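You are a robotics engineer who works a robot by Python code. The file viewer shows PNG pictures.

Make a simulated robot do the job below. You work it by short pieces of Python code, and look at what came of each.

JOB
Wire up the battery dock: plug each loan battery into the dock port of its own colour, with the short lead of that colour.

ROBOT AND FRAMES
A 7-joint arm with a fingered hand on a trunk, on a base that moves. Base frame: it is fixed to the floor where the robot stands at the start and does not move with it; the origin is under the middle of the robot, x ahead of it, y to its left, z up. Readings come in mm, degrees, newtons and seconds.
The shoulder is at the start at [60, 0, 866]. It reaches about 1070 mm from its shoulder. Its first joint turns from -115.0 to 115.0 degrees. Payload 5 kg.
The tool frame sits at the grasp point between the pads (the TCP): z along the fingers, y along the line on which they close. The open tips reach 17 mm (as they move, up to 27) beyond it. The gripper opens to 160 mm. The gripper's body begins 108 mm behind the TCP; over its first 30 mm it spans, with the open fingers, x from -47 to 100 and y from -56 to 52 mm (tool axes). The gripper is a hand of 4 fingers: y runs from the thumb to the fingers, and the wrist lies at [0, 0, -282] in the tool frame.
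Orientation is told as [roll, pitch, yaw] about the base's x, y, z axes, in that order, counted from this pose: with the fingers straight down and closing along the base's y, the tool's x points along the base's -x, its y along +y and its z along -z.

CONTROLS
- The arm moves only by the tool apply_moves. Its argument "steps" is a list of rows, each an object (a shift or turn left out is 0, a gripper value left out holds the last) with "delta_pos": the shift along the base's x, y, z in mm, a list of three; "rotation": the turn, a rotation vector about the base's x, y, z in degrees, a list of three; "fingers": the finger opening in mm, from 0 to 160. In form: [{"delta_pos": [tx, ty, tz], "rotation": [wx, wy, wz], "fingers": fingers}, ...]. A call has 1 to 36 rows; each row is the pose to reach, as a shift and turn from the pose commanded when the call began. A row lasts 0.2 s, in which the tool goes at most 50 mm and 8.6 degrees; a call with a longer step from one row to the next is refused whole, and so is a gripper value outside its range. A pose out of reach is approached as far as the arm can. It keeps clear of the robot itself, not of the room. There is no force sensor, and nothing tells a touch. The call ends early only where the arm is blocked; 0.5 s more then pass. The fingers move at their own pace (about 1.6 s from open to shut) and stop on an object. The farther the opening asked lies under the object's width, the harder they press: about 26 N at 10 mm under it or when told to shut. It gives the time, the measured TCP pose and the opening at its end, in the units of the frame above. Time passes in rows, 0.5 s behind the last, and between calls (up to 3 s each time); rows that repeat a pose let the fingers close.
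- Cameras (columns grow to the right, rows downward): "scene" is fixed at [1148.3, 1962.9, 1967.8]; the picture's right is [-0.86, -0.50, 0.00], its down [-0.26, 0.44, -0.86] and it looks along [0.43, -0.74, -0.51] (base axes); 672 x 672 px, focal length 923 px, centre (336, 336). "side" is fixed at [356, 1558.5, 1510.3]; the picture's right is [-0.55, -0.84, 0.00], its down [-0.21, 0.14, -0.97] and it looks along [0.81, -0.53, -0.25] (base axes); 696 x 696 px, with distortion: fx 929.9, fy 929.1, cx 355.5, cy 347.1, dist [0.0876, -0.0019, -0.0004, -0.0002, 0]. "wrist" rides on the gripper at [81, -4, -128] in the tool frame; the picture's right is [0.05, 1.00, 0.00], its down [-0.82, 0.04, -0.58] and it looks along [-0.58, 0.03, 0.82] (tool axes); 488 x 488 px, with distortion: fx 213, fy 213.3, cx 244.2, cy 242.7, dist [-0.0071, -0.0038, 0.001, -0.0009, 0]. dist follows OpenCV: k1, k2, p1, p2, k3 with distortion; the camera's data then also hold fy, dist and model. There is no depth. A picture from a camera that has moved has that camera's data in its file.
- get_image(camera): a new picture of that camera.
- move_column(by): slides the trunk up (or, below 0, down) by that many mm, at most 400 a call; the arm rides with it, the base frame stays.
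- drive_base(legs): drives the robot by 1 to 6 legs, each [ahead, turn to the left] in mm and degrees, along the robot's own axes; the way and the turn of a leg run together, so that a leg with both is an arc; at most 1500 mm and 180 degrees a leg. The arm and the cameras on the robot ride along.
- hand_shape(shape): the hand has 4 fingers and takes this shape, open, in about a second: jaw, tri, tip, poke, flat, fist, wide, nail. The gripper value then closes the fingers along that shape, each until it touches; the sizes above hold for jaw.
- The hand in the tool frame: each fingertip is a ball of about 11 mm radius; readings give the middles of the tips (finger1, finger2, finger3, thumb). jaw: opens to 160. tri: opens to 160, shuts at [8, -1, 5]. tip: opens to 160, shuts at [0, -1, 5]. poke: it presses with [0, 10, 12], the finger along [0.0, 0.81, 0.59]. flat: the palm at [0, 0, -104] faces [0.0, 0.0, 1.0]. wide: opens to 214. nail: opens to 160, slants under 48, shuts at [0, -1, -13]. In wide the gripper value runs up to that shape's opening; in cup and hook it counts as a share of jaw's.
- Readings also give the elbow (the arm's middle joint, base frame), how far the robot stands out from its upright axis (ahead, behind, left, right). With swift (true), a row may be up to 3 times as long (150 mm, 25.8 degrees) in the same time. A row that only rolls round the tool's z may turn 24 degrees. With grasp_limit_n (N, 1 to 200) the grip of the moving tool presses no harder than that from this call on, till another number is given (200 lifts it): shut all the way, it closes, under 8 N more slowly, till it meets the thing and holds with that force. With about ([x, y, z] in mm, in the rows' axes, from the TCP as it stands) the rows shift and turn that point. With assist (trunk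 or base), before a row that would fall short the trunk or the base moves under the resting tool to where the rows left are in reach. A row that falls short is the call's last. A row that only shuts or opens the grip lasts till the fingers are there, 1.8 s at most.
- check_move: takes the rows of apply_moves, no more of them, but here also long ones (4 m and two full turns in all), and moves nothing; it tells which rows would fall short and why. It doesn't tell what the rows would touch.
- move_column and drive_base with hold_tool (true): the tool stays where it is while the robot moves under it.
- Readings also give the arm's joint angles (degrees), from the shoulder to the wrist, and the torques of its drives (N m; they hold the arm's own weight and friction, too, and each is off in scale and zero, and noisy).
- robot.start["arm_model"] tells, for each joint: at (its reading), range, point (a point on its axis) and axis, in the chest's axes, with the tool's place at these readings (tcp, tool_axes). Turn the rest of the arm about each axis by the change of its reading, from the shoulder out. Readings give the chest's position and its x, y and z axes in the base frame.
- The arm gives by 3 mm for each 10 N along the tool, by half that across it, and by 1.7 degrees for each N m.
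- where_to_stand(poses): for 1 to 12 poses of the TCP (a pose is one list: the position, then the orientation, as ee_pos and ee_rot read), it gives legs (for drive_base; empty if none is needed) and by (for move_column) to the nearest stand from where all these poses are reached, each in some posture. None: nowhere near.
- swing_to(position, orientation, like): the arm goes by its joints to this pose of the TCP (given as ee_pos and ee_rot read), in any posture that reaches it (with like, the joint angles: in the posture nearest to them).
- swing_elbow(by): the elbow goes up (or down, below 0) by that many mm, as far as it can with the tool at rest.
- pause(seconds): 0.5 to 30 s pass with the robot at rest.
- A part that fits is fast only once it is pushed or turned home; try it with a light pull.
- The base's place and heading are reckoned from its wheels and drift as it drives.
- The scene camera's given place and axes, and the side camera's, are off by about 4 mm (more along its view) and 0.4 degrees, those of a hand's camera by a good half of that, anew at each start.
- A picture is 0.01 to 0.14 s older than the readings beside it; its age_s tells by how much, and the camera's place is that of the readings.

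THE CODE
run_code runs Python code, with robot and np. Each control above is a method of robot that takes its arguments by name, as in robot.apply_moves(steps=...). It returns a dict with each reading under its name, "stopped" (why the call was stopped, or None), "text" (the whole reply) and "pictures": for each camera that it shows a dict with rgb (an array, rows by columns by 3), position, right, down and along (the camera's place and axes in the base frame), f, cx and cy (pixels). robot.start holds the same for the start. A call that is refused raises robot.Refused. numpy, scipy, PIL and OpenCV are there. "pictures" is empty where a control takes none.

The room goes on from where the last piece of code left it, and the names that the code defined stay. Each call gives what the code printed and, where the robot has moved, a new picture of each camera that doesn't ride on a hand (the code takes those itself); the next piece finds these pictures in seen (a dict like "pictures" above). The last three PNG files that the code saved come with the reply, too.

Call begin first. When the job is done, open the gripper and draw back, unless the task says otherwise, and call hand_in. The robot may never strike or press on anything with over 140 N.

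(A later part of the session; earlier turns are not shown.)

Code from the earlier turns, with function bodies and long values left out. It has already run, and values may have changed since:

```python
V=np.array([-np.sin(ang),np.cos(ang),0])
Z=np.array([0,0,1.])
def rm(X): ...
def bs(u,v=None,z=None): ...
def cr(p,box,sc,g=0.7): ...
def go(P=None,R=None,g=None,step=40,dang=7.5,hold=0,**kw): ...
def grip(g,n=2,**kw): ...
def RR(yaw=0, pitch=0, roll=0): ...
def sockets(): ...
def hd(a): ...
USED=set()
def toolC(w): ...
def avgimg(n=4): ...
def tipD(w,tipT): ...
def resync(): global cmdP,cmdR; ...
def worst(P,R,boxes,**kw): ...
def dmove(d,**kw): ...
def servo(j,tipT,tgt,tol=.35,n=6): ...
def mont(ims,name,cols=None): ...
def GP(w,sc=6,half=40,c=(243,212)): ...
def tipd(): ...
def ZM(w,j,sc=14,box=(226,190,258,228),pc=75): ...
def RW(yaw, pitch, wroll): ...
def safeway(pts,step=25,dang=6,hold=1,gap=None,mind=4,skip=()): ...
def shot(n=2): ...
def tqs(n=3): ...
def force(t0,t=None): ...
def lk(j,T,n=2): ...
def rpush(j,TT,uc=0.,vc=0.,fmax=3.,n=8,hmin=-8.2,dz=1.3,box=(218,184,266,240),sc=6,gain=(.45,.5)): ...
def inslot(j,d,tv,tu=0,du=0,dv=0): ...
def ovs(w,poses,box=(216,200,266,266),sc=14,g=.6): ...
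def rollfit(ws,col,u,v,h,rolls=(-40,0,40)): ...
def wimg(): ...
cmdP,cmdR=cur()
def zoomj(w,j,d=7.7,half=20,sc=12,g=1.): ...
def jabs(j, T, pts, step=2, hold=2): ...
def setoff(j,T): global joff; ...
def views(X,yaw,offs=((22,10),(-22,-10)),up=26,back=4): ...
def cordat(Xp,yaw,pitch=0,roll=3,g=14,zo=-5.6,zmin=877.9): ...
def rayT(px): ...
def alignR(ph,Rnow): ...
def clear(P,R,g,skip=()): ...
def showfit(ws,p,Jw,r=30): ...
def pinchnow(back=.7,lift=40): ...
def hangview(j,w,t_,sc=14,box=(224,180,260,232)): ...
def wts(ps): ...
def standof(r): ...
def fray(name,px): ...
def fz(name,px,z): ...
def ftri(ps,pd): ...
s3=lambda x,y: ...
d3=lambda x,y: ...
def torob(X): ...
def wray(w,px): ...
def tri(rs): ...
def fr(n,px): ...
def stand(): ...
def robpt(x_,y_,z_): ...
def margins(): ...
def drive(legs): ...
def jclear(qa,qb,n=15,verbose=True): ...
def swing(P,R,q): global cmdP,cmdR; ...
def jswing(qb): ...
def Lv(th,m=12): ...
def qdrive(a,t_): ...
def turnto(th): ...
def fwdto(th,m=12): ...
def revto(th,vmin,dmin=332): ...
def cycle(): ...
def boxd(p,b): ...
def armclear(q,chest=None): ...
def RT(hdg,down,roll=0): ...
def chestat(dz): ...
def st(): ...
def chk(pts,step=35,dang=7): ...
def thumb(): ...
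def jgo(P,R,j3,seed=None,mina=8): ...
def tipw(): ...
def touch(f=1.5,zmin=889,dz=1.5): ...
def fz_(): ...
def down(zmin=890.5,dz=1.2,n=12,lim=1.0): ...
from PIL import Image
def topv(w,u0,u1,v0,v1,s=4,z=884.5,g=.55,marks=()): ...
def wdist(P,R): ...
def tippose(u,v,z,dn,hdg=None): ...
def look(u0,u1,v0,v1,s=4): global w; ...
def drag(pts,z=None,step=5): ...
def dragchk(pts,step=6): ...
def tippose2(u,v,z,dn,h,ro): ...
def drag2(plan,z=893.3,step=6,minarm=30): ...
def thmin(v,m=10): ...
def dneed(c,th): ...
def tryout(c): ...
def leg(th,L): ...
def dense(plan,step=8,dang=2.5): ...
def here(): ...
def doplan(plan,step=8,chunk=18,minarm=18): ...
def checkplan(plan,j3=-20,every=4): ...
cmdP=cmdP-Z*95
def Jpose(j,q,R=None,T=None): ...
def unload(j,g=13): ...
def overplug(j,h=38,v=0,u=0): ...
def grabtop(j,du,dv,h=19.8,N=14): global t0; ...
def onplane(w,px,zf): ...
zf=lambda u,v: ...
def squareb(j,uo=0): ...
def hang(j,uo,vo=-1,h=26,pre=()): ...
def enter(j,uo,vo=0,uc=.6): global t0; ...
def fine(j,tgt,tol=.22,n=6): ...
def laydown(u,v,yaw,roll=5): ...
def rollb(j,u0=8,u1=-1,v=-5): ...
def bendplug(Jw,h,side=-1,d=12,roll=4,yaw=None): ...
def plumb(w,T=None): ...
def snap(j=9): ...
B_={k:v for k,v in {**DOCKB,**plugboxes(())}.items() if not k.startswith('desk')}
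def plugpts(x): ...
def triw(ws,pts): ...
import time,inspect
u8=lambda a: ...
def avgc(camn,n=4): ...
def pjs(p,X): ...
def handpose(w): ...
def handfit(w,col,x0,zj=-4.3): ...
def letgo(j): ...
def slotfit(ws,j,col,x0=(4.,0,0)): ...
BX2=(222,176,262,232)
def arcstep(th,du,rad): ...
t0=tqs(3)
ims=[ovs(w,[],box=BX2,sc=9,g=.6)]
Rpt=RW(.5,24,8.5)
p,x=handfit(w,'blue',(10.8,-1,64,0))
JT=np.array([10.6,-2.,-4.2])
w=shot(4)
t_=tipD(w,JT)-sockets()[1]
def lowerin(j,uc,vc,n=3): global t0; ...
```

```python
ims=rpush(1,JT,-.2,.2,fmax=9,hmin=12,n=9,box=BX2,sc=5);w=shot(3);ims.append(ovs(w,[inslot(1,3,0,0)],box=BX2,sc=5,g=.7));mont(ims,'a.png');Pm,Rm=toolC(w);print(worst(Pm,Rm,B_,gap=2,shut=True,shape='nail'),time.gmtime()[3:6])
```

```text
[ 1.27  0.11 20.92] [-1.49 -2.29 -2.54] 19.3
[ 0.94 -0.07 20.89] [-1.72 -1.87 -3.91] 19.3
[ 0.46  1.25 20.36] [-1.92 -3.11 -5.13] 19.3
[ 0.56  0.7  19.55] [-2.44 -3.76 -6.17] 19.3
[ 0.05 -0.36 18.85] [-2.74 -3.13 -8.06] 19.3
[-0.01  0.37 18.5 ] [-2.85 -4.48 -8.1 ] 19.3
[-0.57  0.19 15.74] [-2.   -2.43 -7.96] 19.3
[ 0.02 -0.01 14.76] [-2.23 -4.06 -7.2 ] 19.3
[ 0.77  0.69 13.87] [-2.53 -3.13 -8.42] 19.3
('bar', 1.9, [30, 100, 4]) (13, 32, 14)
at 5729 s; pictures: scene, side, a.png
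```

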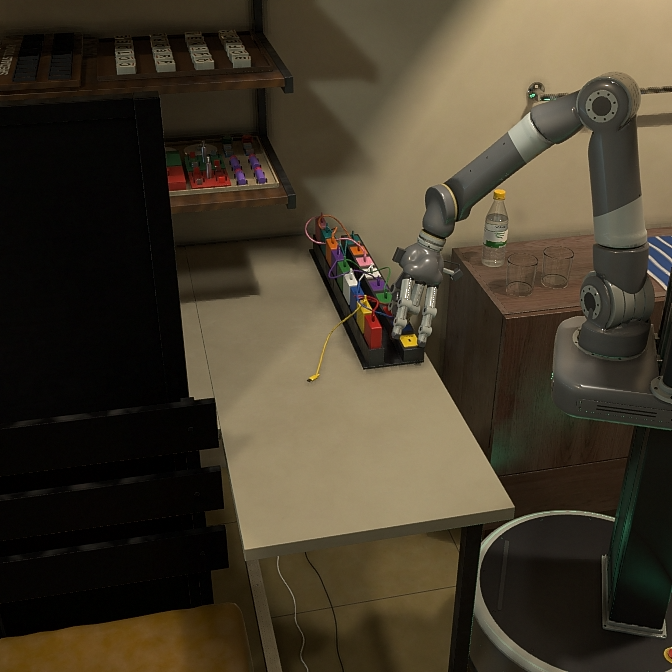

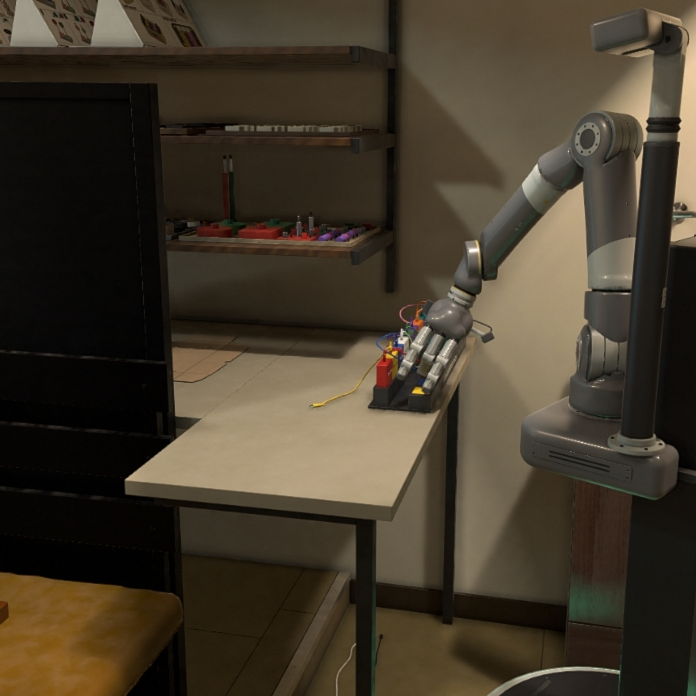

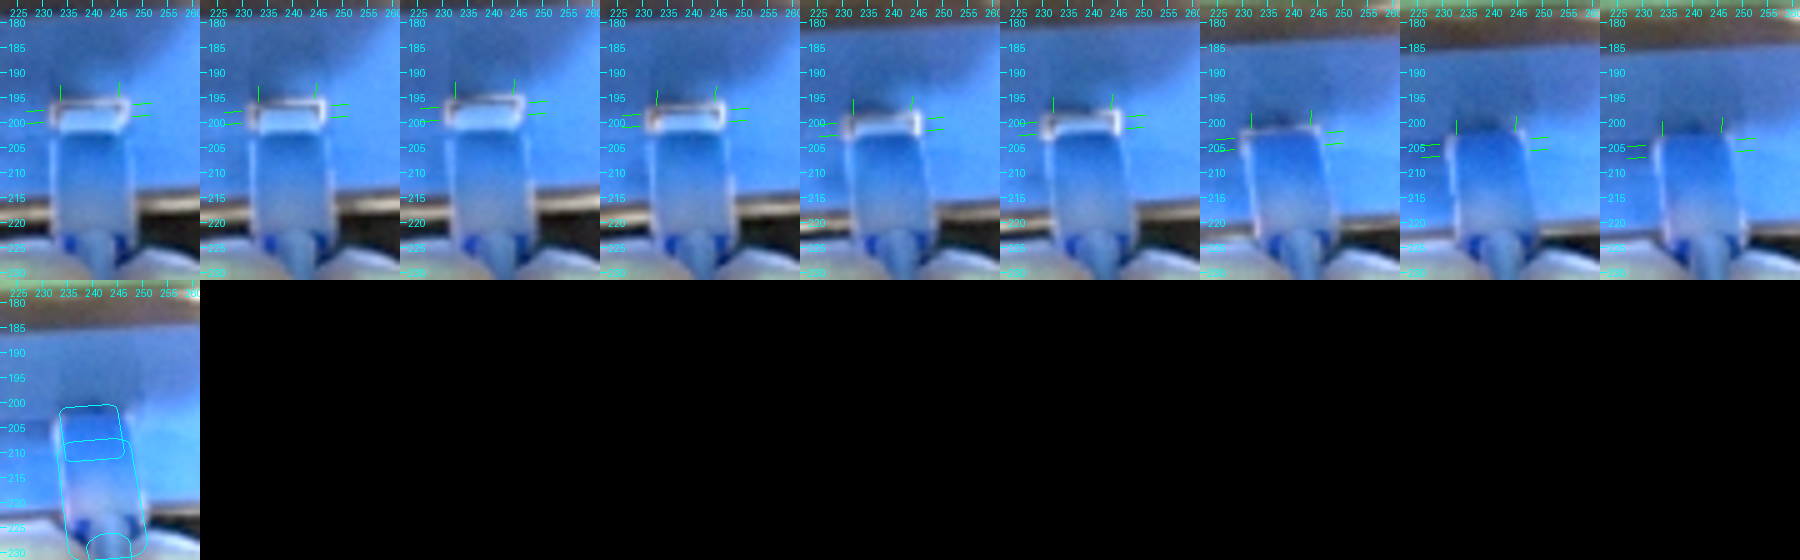

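```python
ims=rpush(1,JT,.2,.2,fmax=10,hmin=12.3,n=2,box=BX2,sc=6)
i2,w=letgo(1);USED.add(1);ims+=i2[2:]+zoomj(w,1,g=.7,sc=9)
mont(ims,'a.png');Image.fromarray(cr(u8(w['rgb']),(24,84,464,424),2.4,.7)).save('b.png')
```

```text
[ 0.58  0.81 13.13] [-4.99 -5.15 -7.92] 19.1
[ 0.72  0.41 13.01] [-3.78 -7.38 -9.16] 19.1
left [-4.09 -3.35 -3.71]
at 5737 s; pictures: scene, side, a.png, b.png
```

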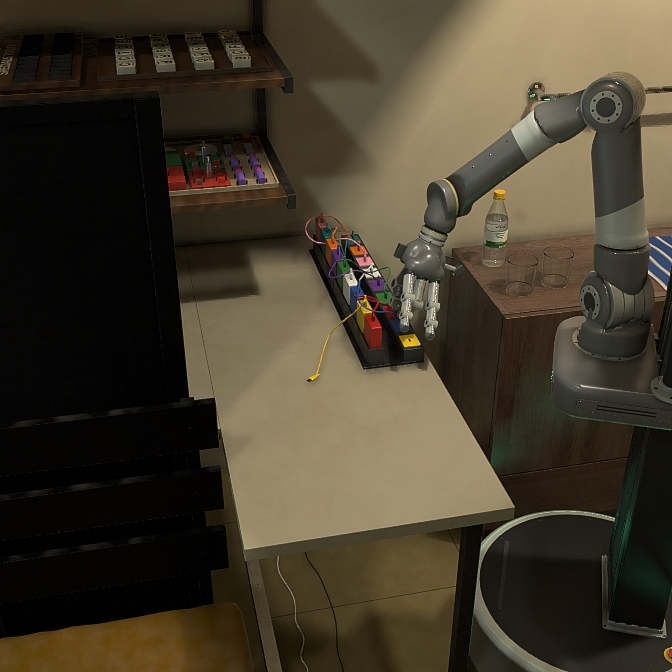

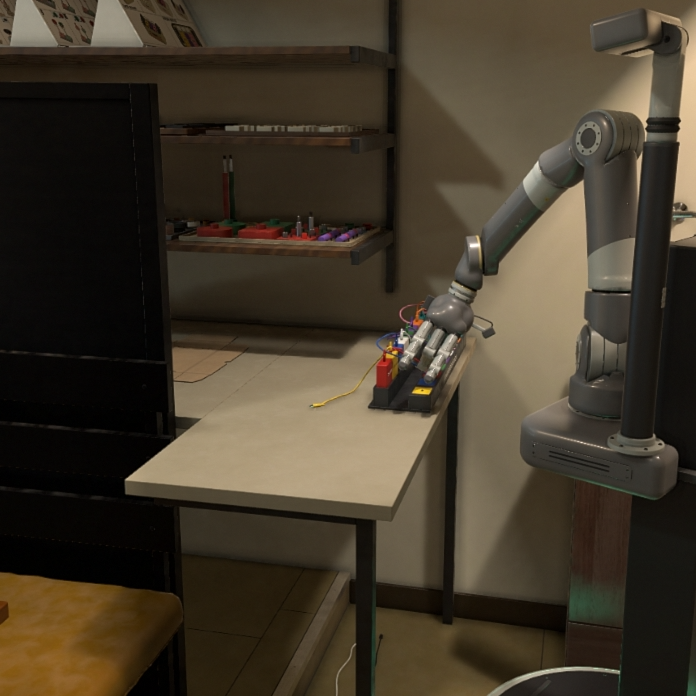

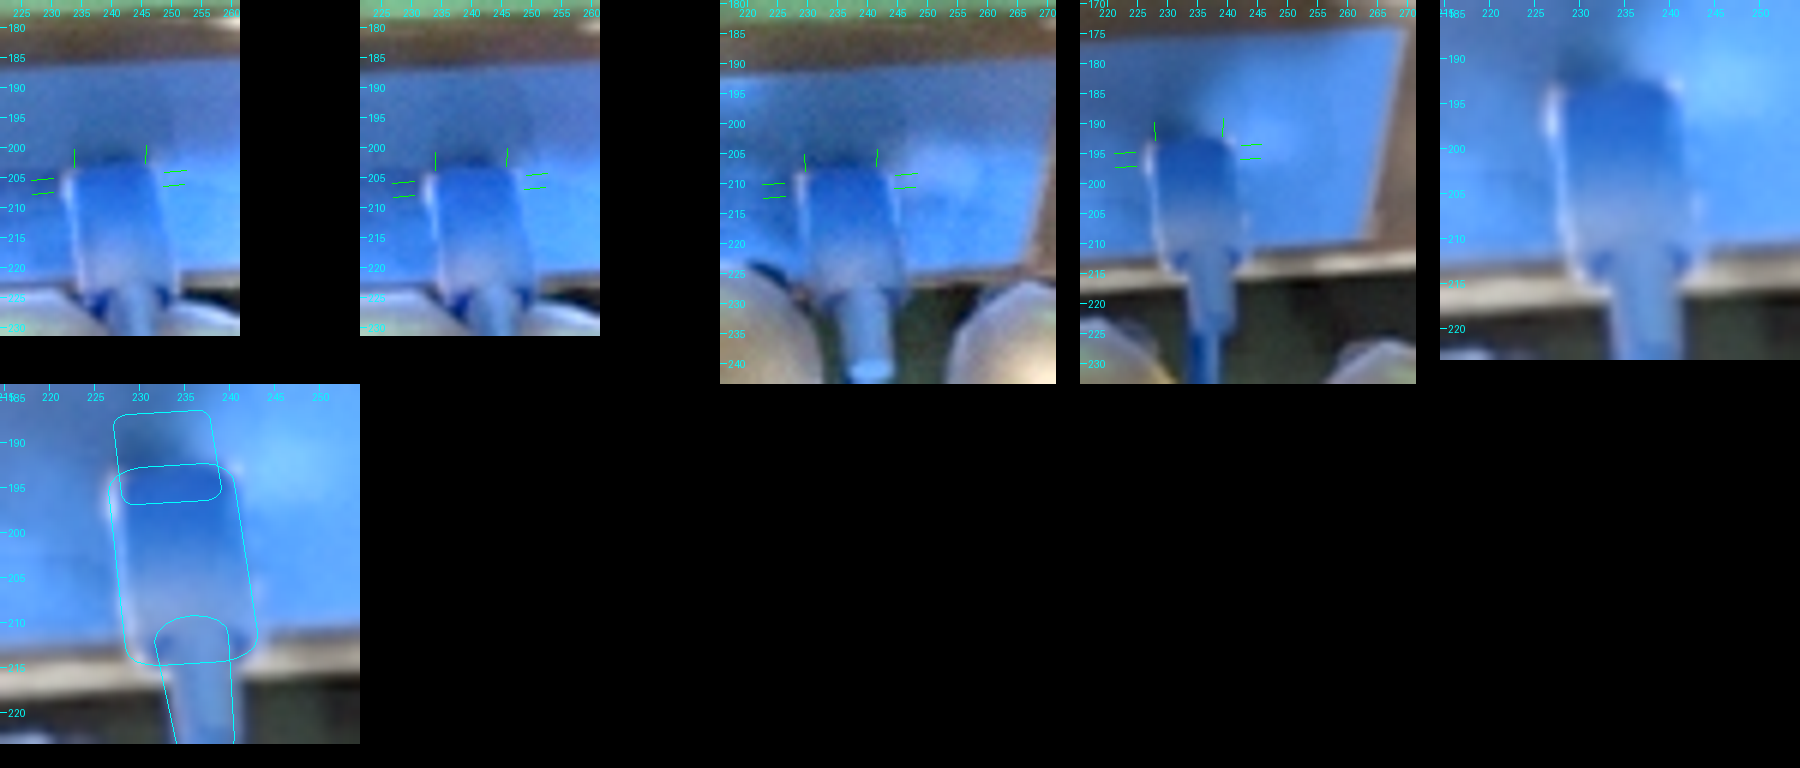

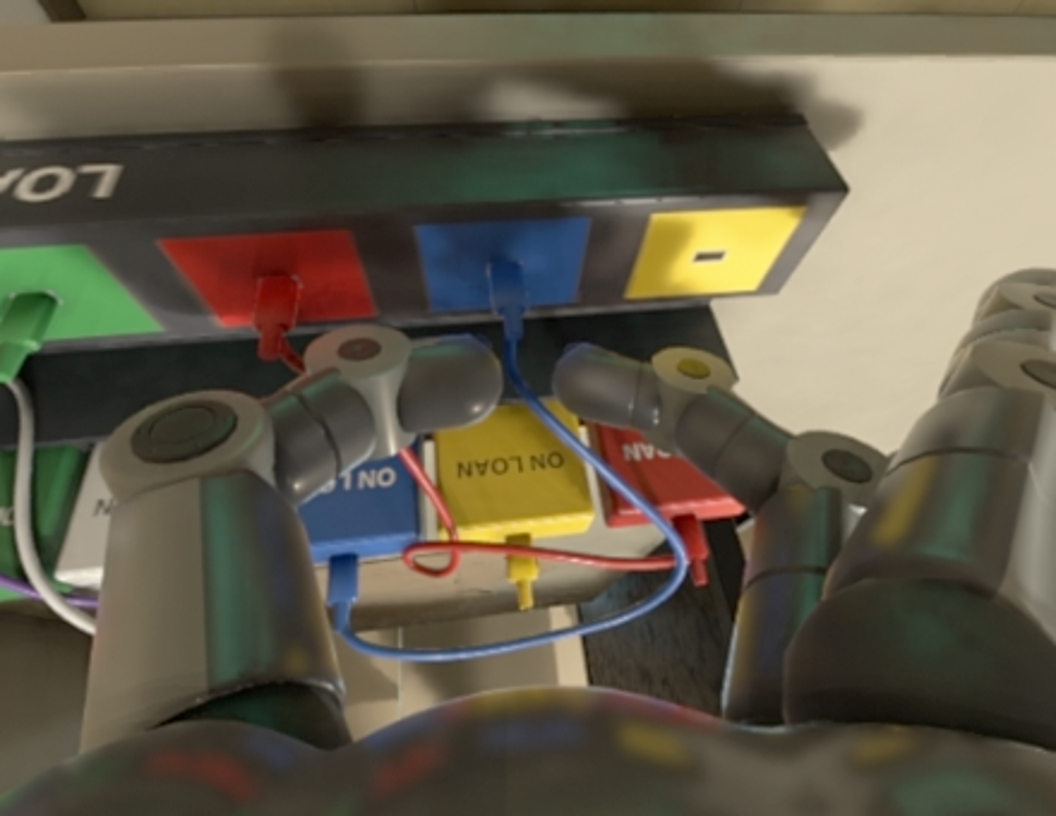

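```python
go(cmdP-V*8+Z*12,step=5,hold=1);resync()
way=[(bs(1020,1600,1010),RW(-5,18,6)),(bs(960,1640,1070),RR(-40,8,5)),(bs(915,1780,1040),RR(-95,0,5)),(bs(938,1836,950),RR(-110,0,8))]
safeway(way,step=18,dang=6,hold=1);st()
ws=views(bs(941,1834,884.5),-110,offs=((0,10),(0,-2)))
p,x=rollfit(ws,'yellow',925,1845,125,rolls=(-15,0,15));Jw=p[0]-15.4*p[1][:,0];print(np.round(x,1),rm(Jw));showfit(ws,p,Jw)
```

```text
min dock ('plug1', 28.5, [0, -25, -2]) [1031.08 1617.33  971.12] furn ('panel', 187.8, [30, 124, -14]) [ 934.71 1828.    962.86]
[ 19.1  34.7  46.2  93.4 -50.1  66.7  12.8] elbow [ 961. 1433. 1372.] arm (np.float64(128.4), 'wrist', 'bats') chest 1068.8
min dock ('bats', 34.8, [0, -62, -47]) [ 944.76 1832.63  910.5 ] furn ('panel', 189.2, [30, 124, -14]) [ 939.13 1835.44  943.42]
min dock ('bats', 36.7, [0, -62, -47]) [ 944.76 1832.63  910.5 ] furn ('panel', 193.7, [30, 124, -14]) [ 944.76 1832.63  910.5 ]
fit [ 925.56 1844.3   887.43  124.71    0.17  -52.65] 137.0
fit [ 925.55 1844.32  887.43  124.7     0.15  -52.78] 137.8
fit [ 925.55 1844.33  887.42  124.73    0.15  -52.64] 138.0
[ 925.5 1844.3  887.4  124.7    0.1  -52.6] [ 929.93 1838.    887.44]
at 5747 s; pictures: scene, side, a.png
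```

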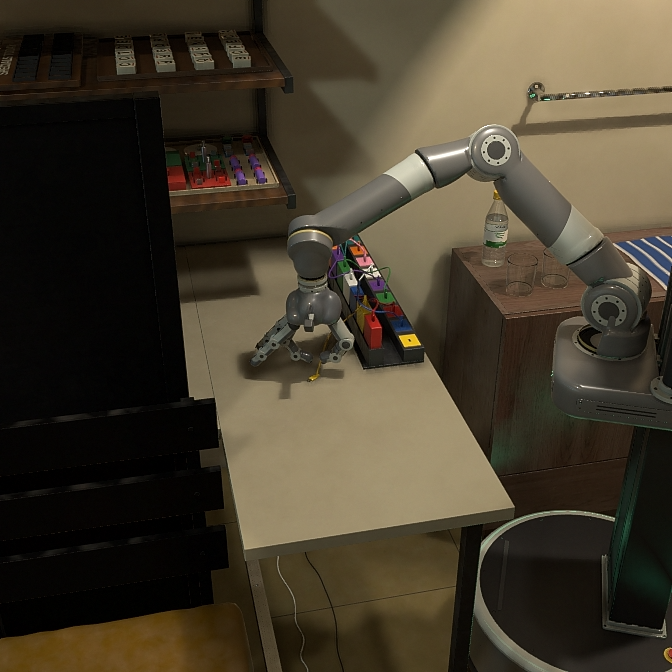

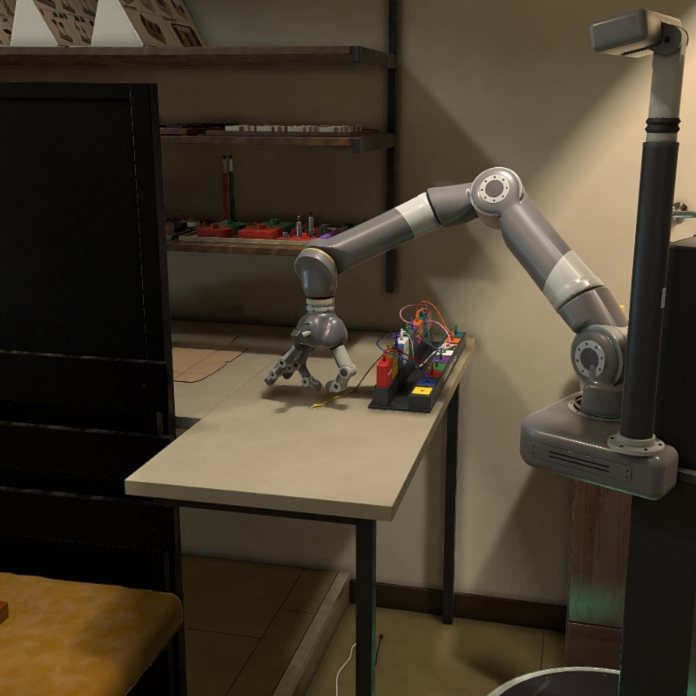

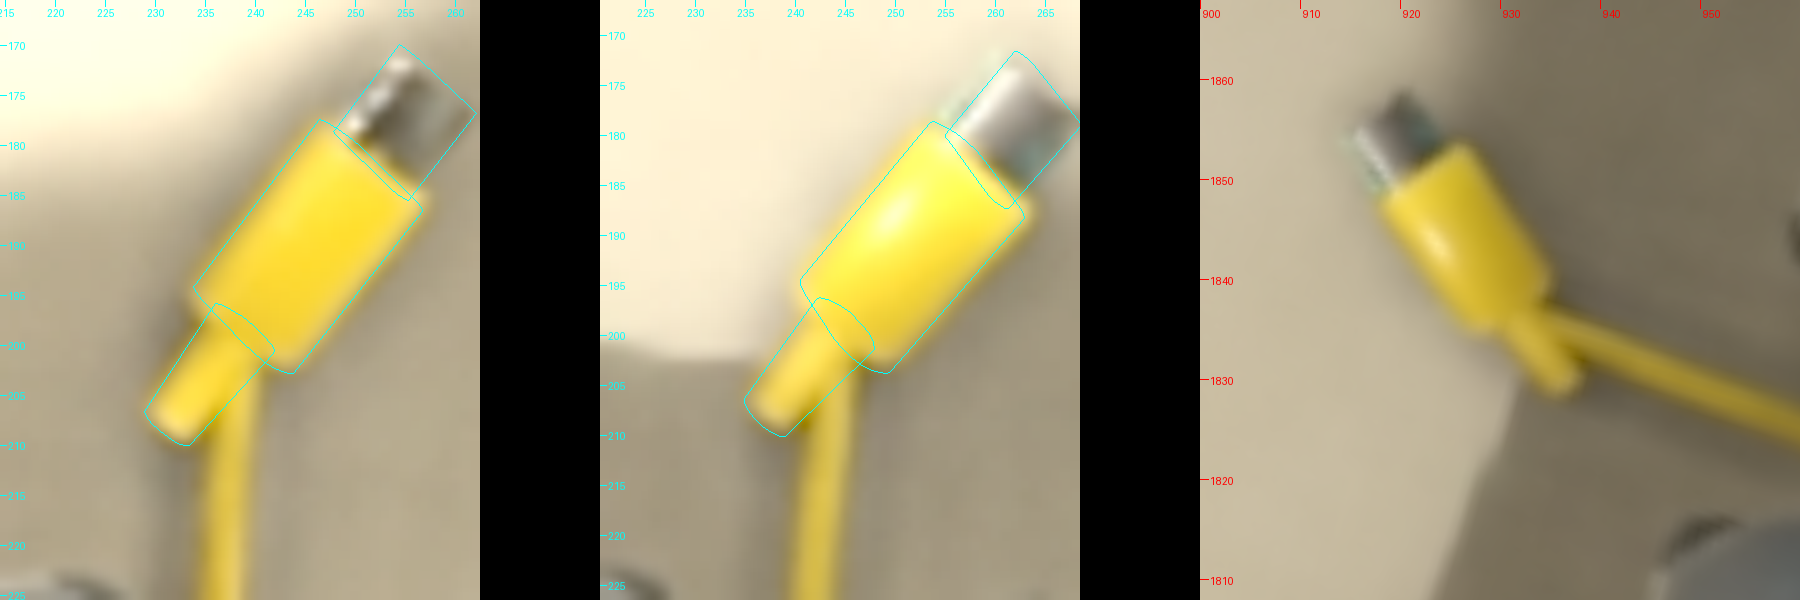

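```python
Jw=bs(930.6,1837.6,885.7);Xp=Jw+hd(337)*12.1;Xp[2]=884.5
w=cordat(Xp,-114,roll=5,zmin=878.3)
Image.fromarray(GP(w,10,40)).save('a.png')
```

```text
min dock ('holder', 40.6, [0, -62, -47]) [ 941.86 1834.41  895.71] furn ('panel', 195.1, [30, 124, -14]) [ 943.79 1833.23  905.57]
min dock ('holder', 38.6, [0, -62, -47]) [ 941.86 1834.41  884.71] furn ('panel', 198.4, [30, 124, -14]) [ 941.86 1834.41  892.96]
[ 941.95 1834.87  880.06] pinch pt [-0.61 -1.52 -4.59] J [11.49 -1.6  -5.78]
at 5751 s; pictures: scene, side, a.png
```

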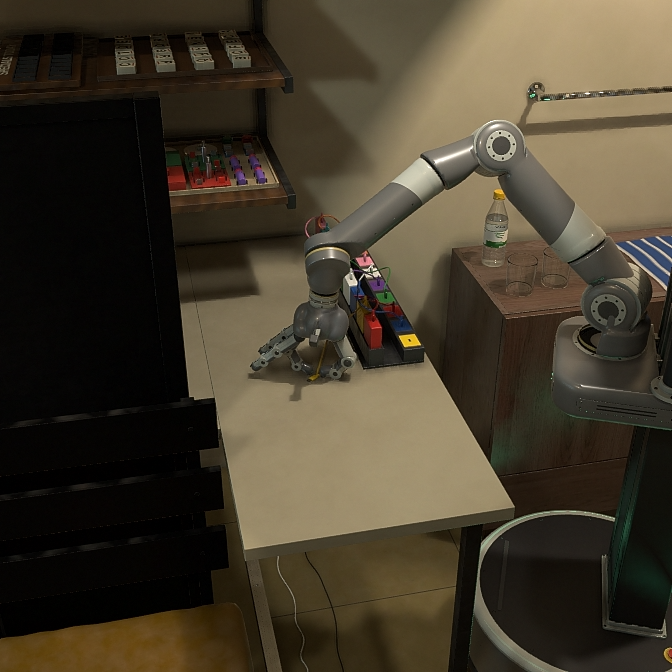

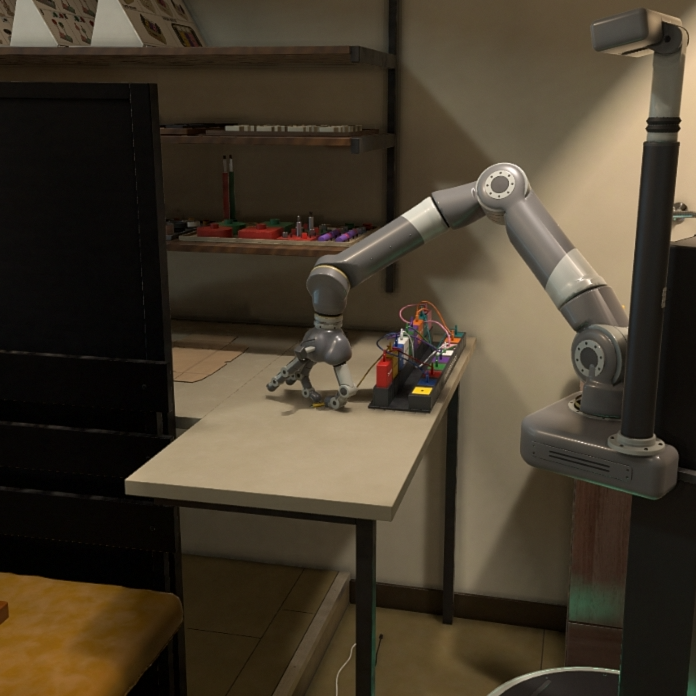

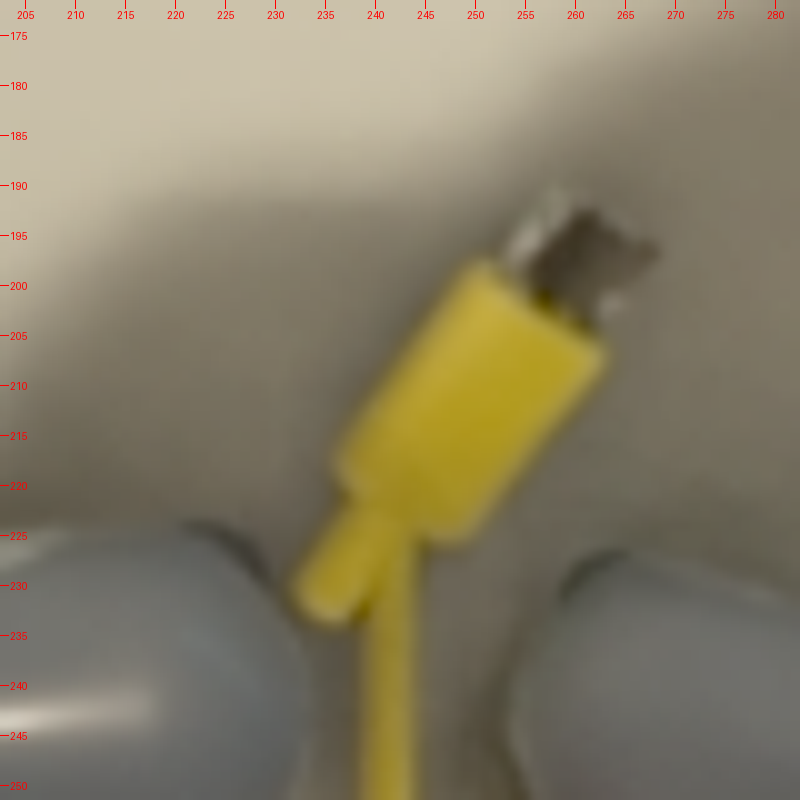

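```python
ims=[]
grip(0,4,grasp_limit_n=5);ims.append(GP(wimg(),6,40));print('shut',tipd())
Q0=cmdP+Z*2.5;R=cmdR.copy()
pts=[(Q0,R)]+[(Q0+21*(hd(125)-hd(a)),R) for a in (140,155,170,180)];pts.append((pts[-1][0]-hd(165)*6,R))
safeway(pts,step=3,dang=4,hold=2);ims.append(GP(wimg(),6,40));print(tipd())
go(cmdP+Z*12+hd(156)*4,step=3,hold=0);go(cmdP+Z*25+hd(156)*14,step=5,hold=4);w=avgimg(3);ims.append(GP(w,6,40));print(tipd())
mont(ims,'a.png');Image.fromarray(cr(u8(w['rgb']),(0,0,488,488),2,.6)).save('b.png')
```

```text
shut 20.5
min dock ('holder', 38.4, [0, -61, -47]) [ 942.23 1834.21  880.8 ] furn ('panel', 194.6, [30, 124, -14]) [ 951.19 1851.41  880.8 ]
20.3
20.3
at 5759 s; pictures: scene, side, a.png, b.png
```

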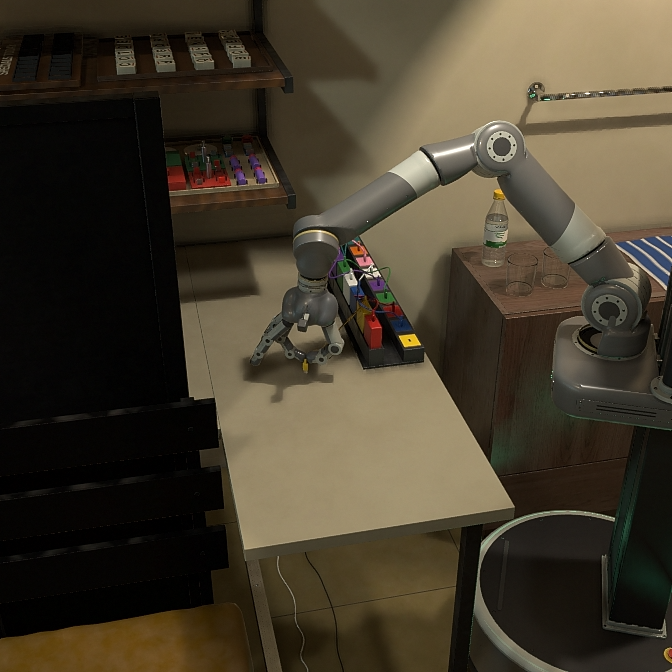

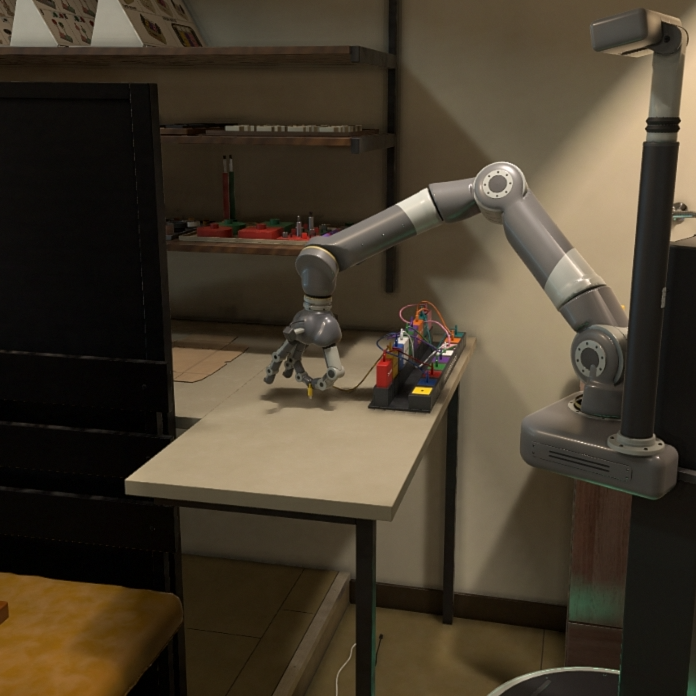

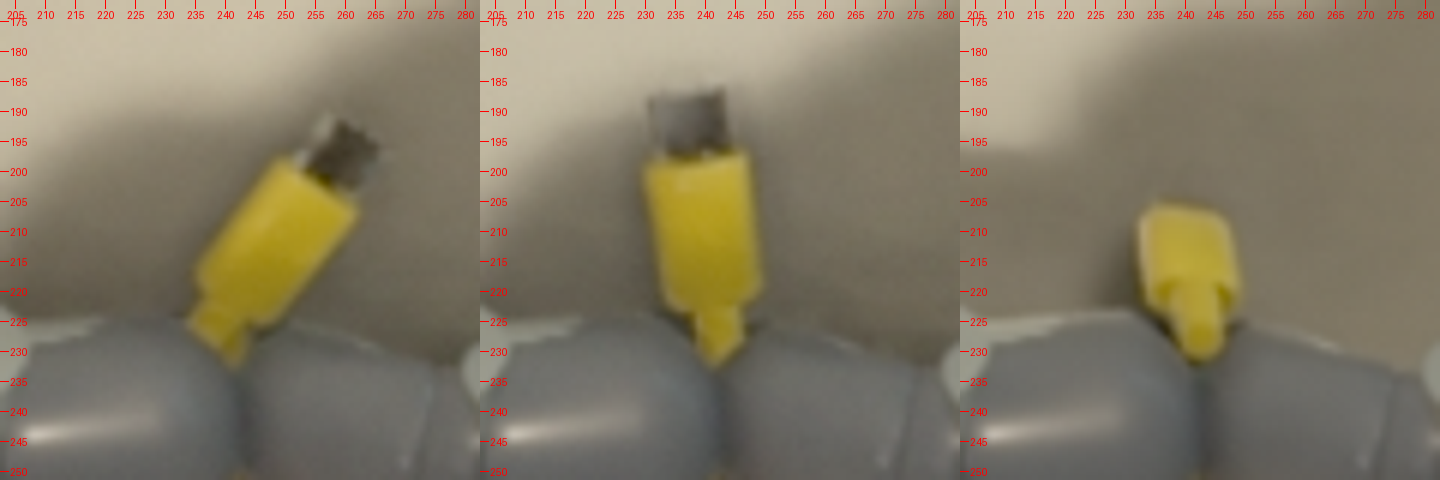

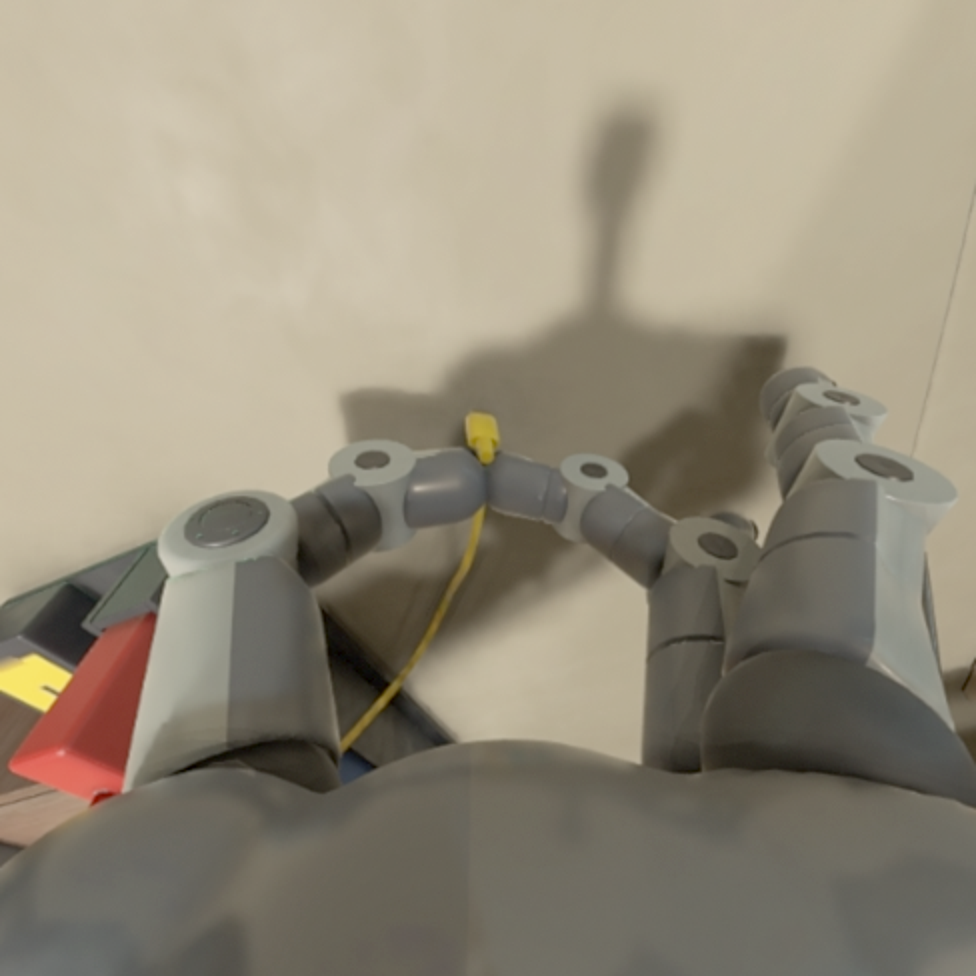

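```python
JT=np.array([12.3,-1.0,-4.1]);Rpt=RW(.5,22,6)
way=[(bs(905,1825,975),RR(-105,3,5)),(bs(865,1750,1010),RR(-80,8,5)),(bs(875,1670,1020),RR(-50,14,5)),(bs(935,1620,1010),RR(-15,20,5)),Jpose(0,(0,-8,55),R=Rpt,T=JT)]
if chk(way):
    safeway(way,step=10,dang=4,hold=2);st();w=shot(3);s1=avgc('side',2);s2=avgc('scene',2)
    mont([cr(u8(w['rgb']),(44,44,444,444),1.6,.7),cr(u8(s1['rgb']),(330,280,480,430),4.3,.6),cr(u8(s2['rgb']),(310,240,450,380),4.6,.6)],'a.png');print(tipd())
    Image.fromarray(plumb(w)).save('b.png')
```

```text
20 True 
min dock ('plug1', 40.9, [0, -33, -13]) [ 972.3  1626.36  976.61] furn ('panel', 166.3, [30, 124, -14]) [ 905. 1825.  975.]
[  26.7   -4.1   17.8  133.8   18.6   45.  -157.5] elbow [ 811. 1256. 1459.] arm (np.float64(143.2), 'wrist', 'cords') chest 1068.9
20.3
at 5769 s; pictures: scene, side, a.png, b.png
```

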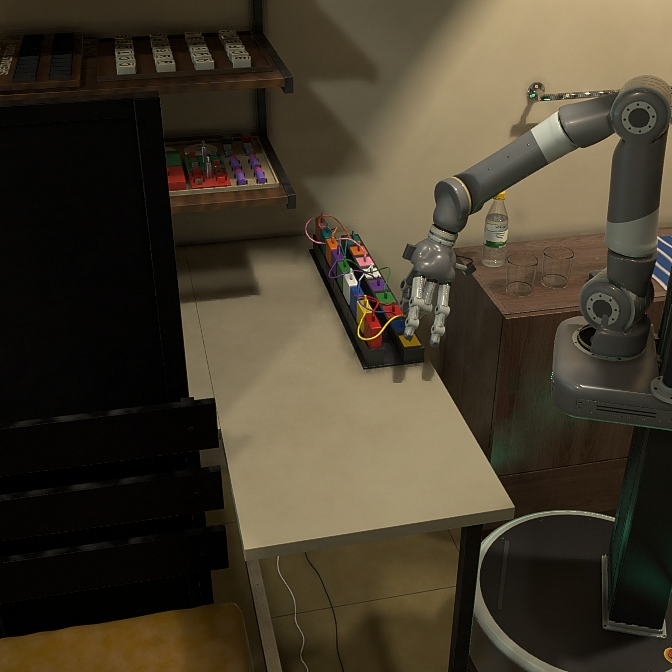

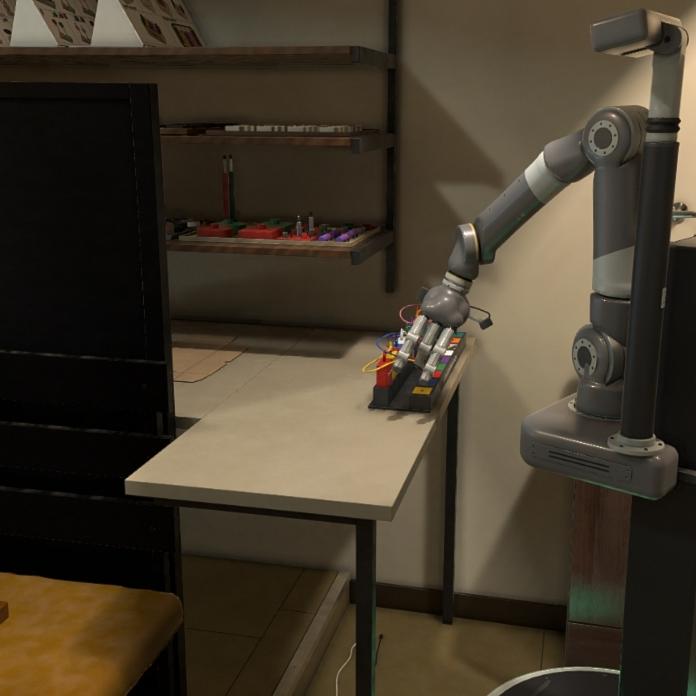

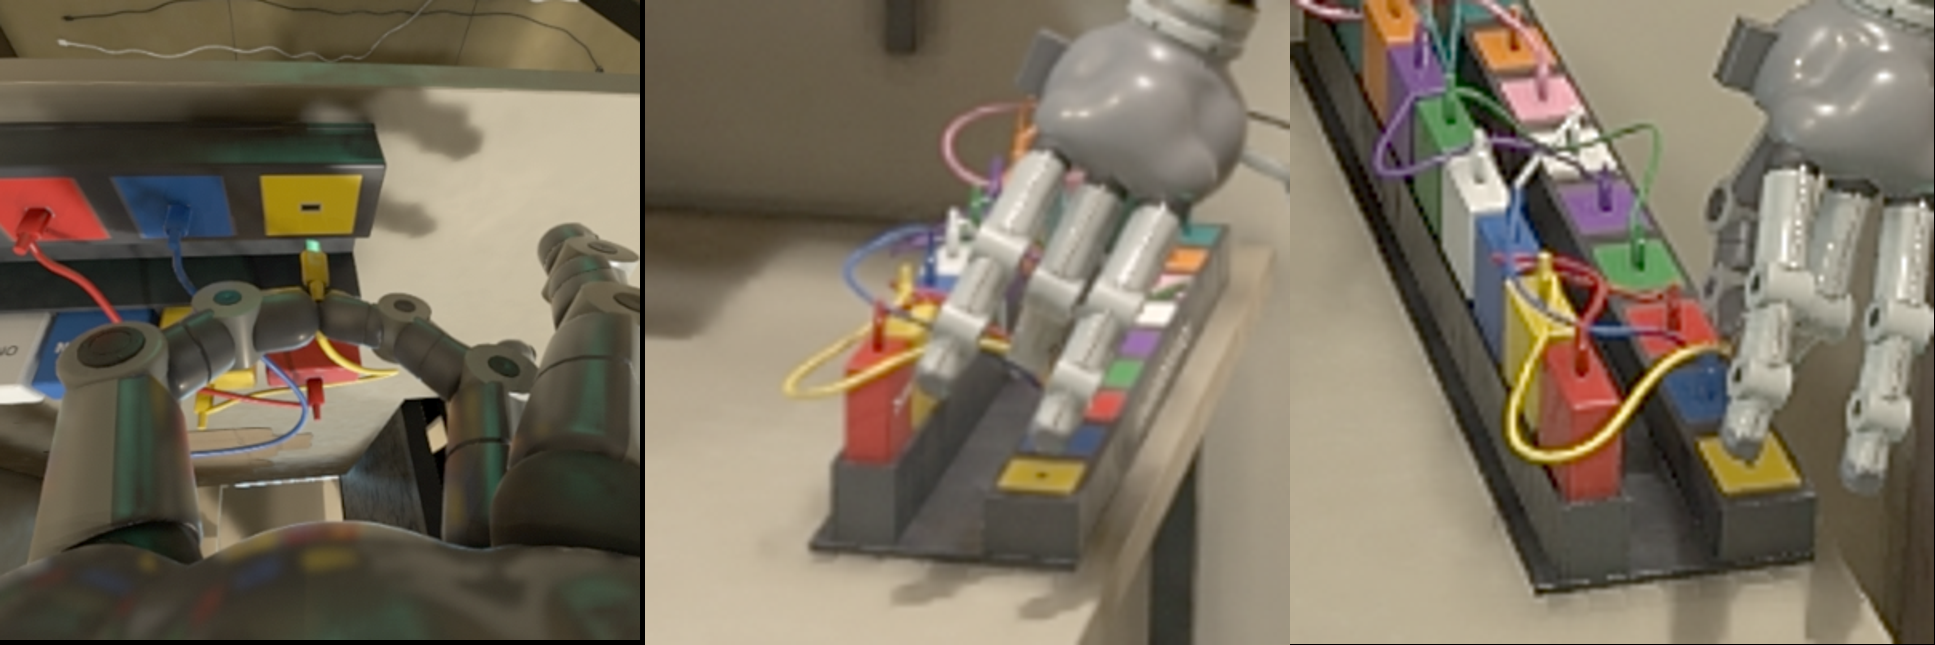

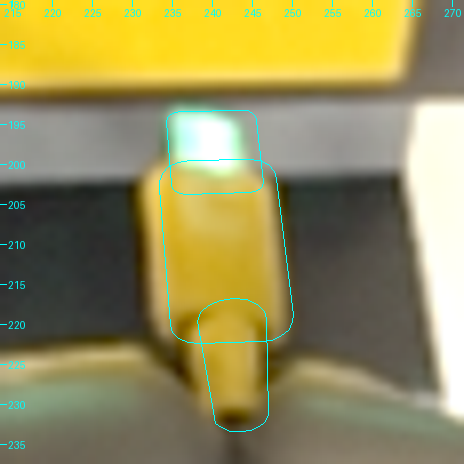

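```python
JT=np.array([11.8,-1.7,-4.1])
safeway([Jpose(0,(0,-14,38),R=Rpt,T=JT)],step=5,dang=3,hold=2,skip=(0,));setoff(0,JT)
w,t_=jabs(0,JT,[(0,-14,23.5),(0,-5,20.5),(0,5,17.5),(0,9,15),(0,13,13.5)],step=1.5);ims=[ZM(w,0,9,BX2,pc=90)];print(t_)
w,t_=jabs(0,JT,[(0,9,17.5),(0,4,21.5),(0,0,24.5),(0,0,26)],step=1.3,hold=4)
w,t_=servo(0,JT,(0.,0.,25),tol=.4,n=4);go(cmdP,hold=4);w=shot(4);t_=tipD(w,JT)-sockets()[0];print(t_,tipd())
mont(ims+[ZM(w,0,12,BX2,pc=80),ovs(w,[inslot(0,23.1-t_[2],0,0,du=0,dv=0)],box=BX2,sc=12,g=.7)],'a.png')
```

```text
min dock ('plug1', 27.6, [0, -33, -13]) [ 971.64 1619.9   959.49] furn ('bracket', 277.5, [-20, -26, -125]) [ 972.13 1624.75  972.33]
joff [-0.34 -0.99  0.76] [  0.33 -13.01  37.22]
[ 0.4  12.54 14.51]
[ 0.03 -0.29 25.5 ] 20.3
at 5785 s; pictures: scene, side, a.png
```

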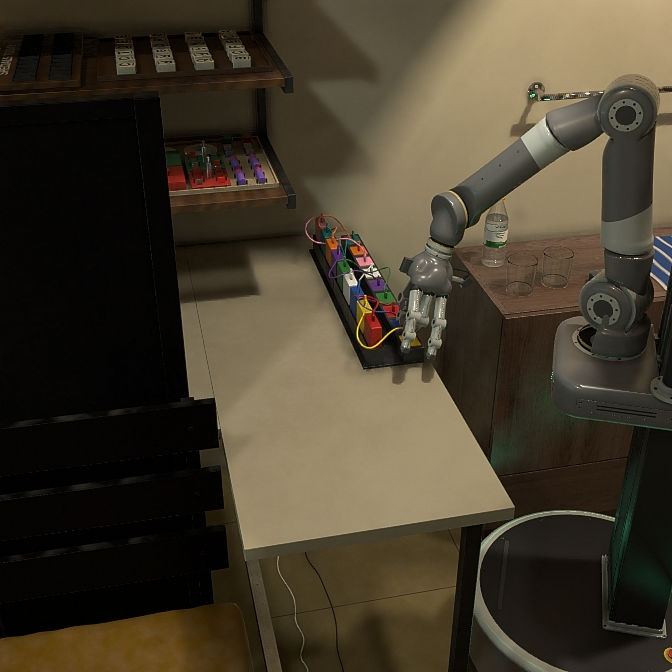

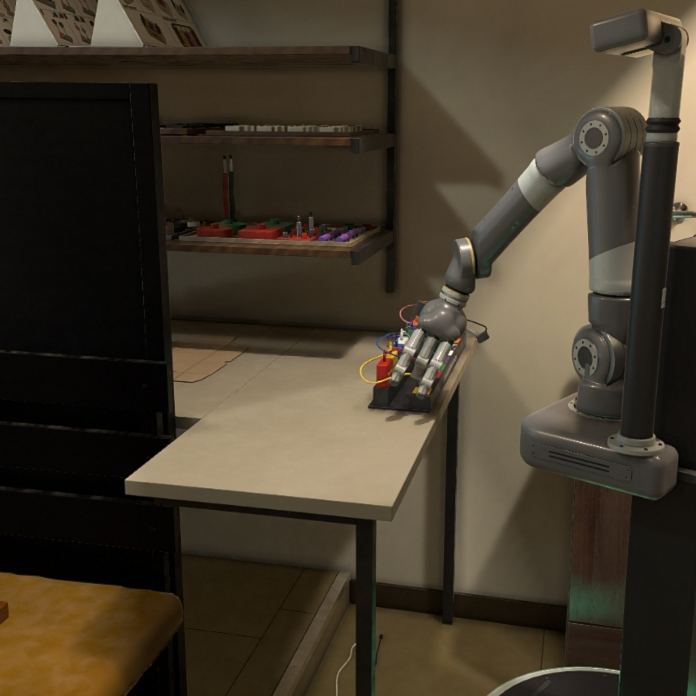

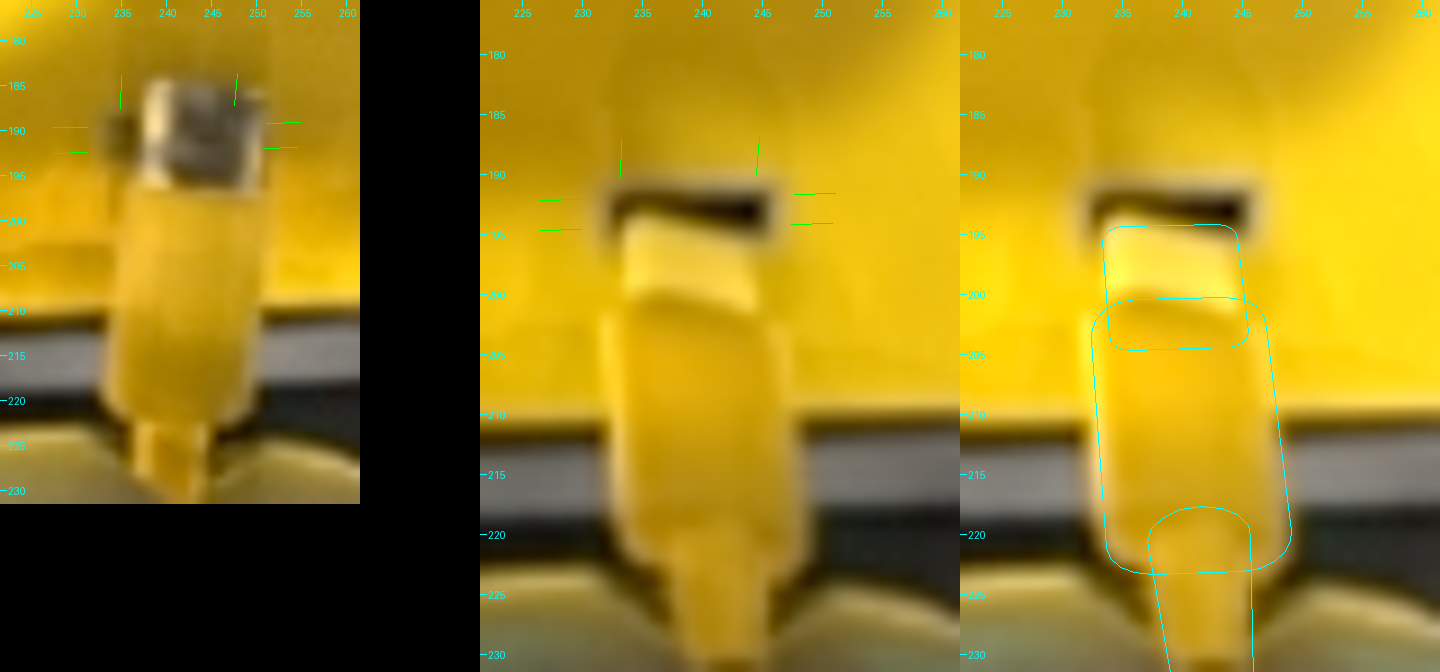

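```python
w,t_=jabs(0,JT,[(1,-14,26),(1,-14,23.5),(0,-5,20.5),(-2,5,17.5),(-4,9,15),(-5.5,12,13.5)],step=1.5);ims=[ZM(w,0,9,BX2,pc=90)];print(t_)
w,t_=jabs(0,JT,[(-5,9,17.5),(-4,4,21.5),(-3,0,24.5),(-1,0,26)],step=1.3,hold=4)
w,t_=servo(0,JT,(0.,0.,25),tol=.4,n=4);go(cmdP,hold=4);w=shot(4);t_=tipD(w,JT)-sockets()[0];print(t_,tipd())
mont(ims+[ZM(w,0,12,BX2,pc=80),ovs(w,[inslot(0,23.1-t_[2],0,0,du=0,dv=0)],box=BX2,sc=12,g=.7)],'a.png')
```

```text
[-6.64 11.06 14.75]
[-0.49 -0.57 25.51] 20.0
at 5800 s; pictures: scene, side, a.png
```

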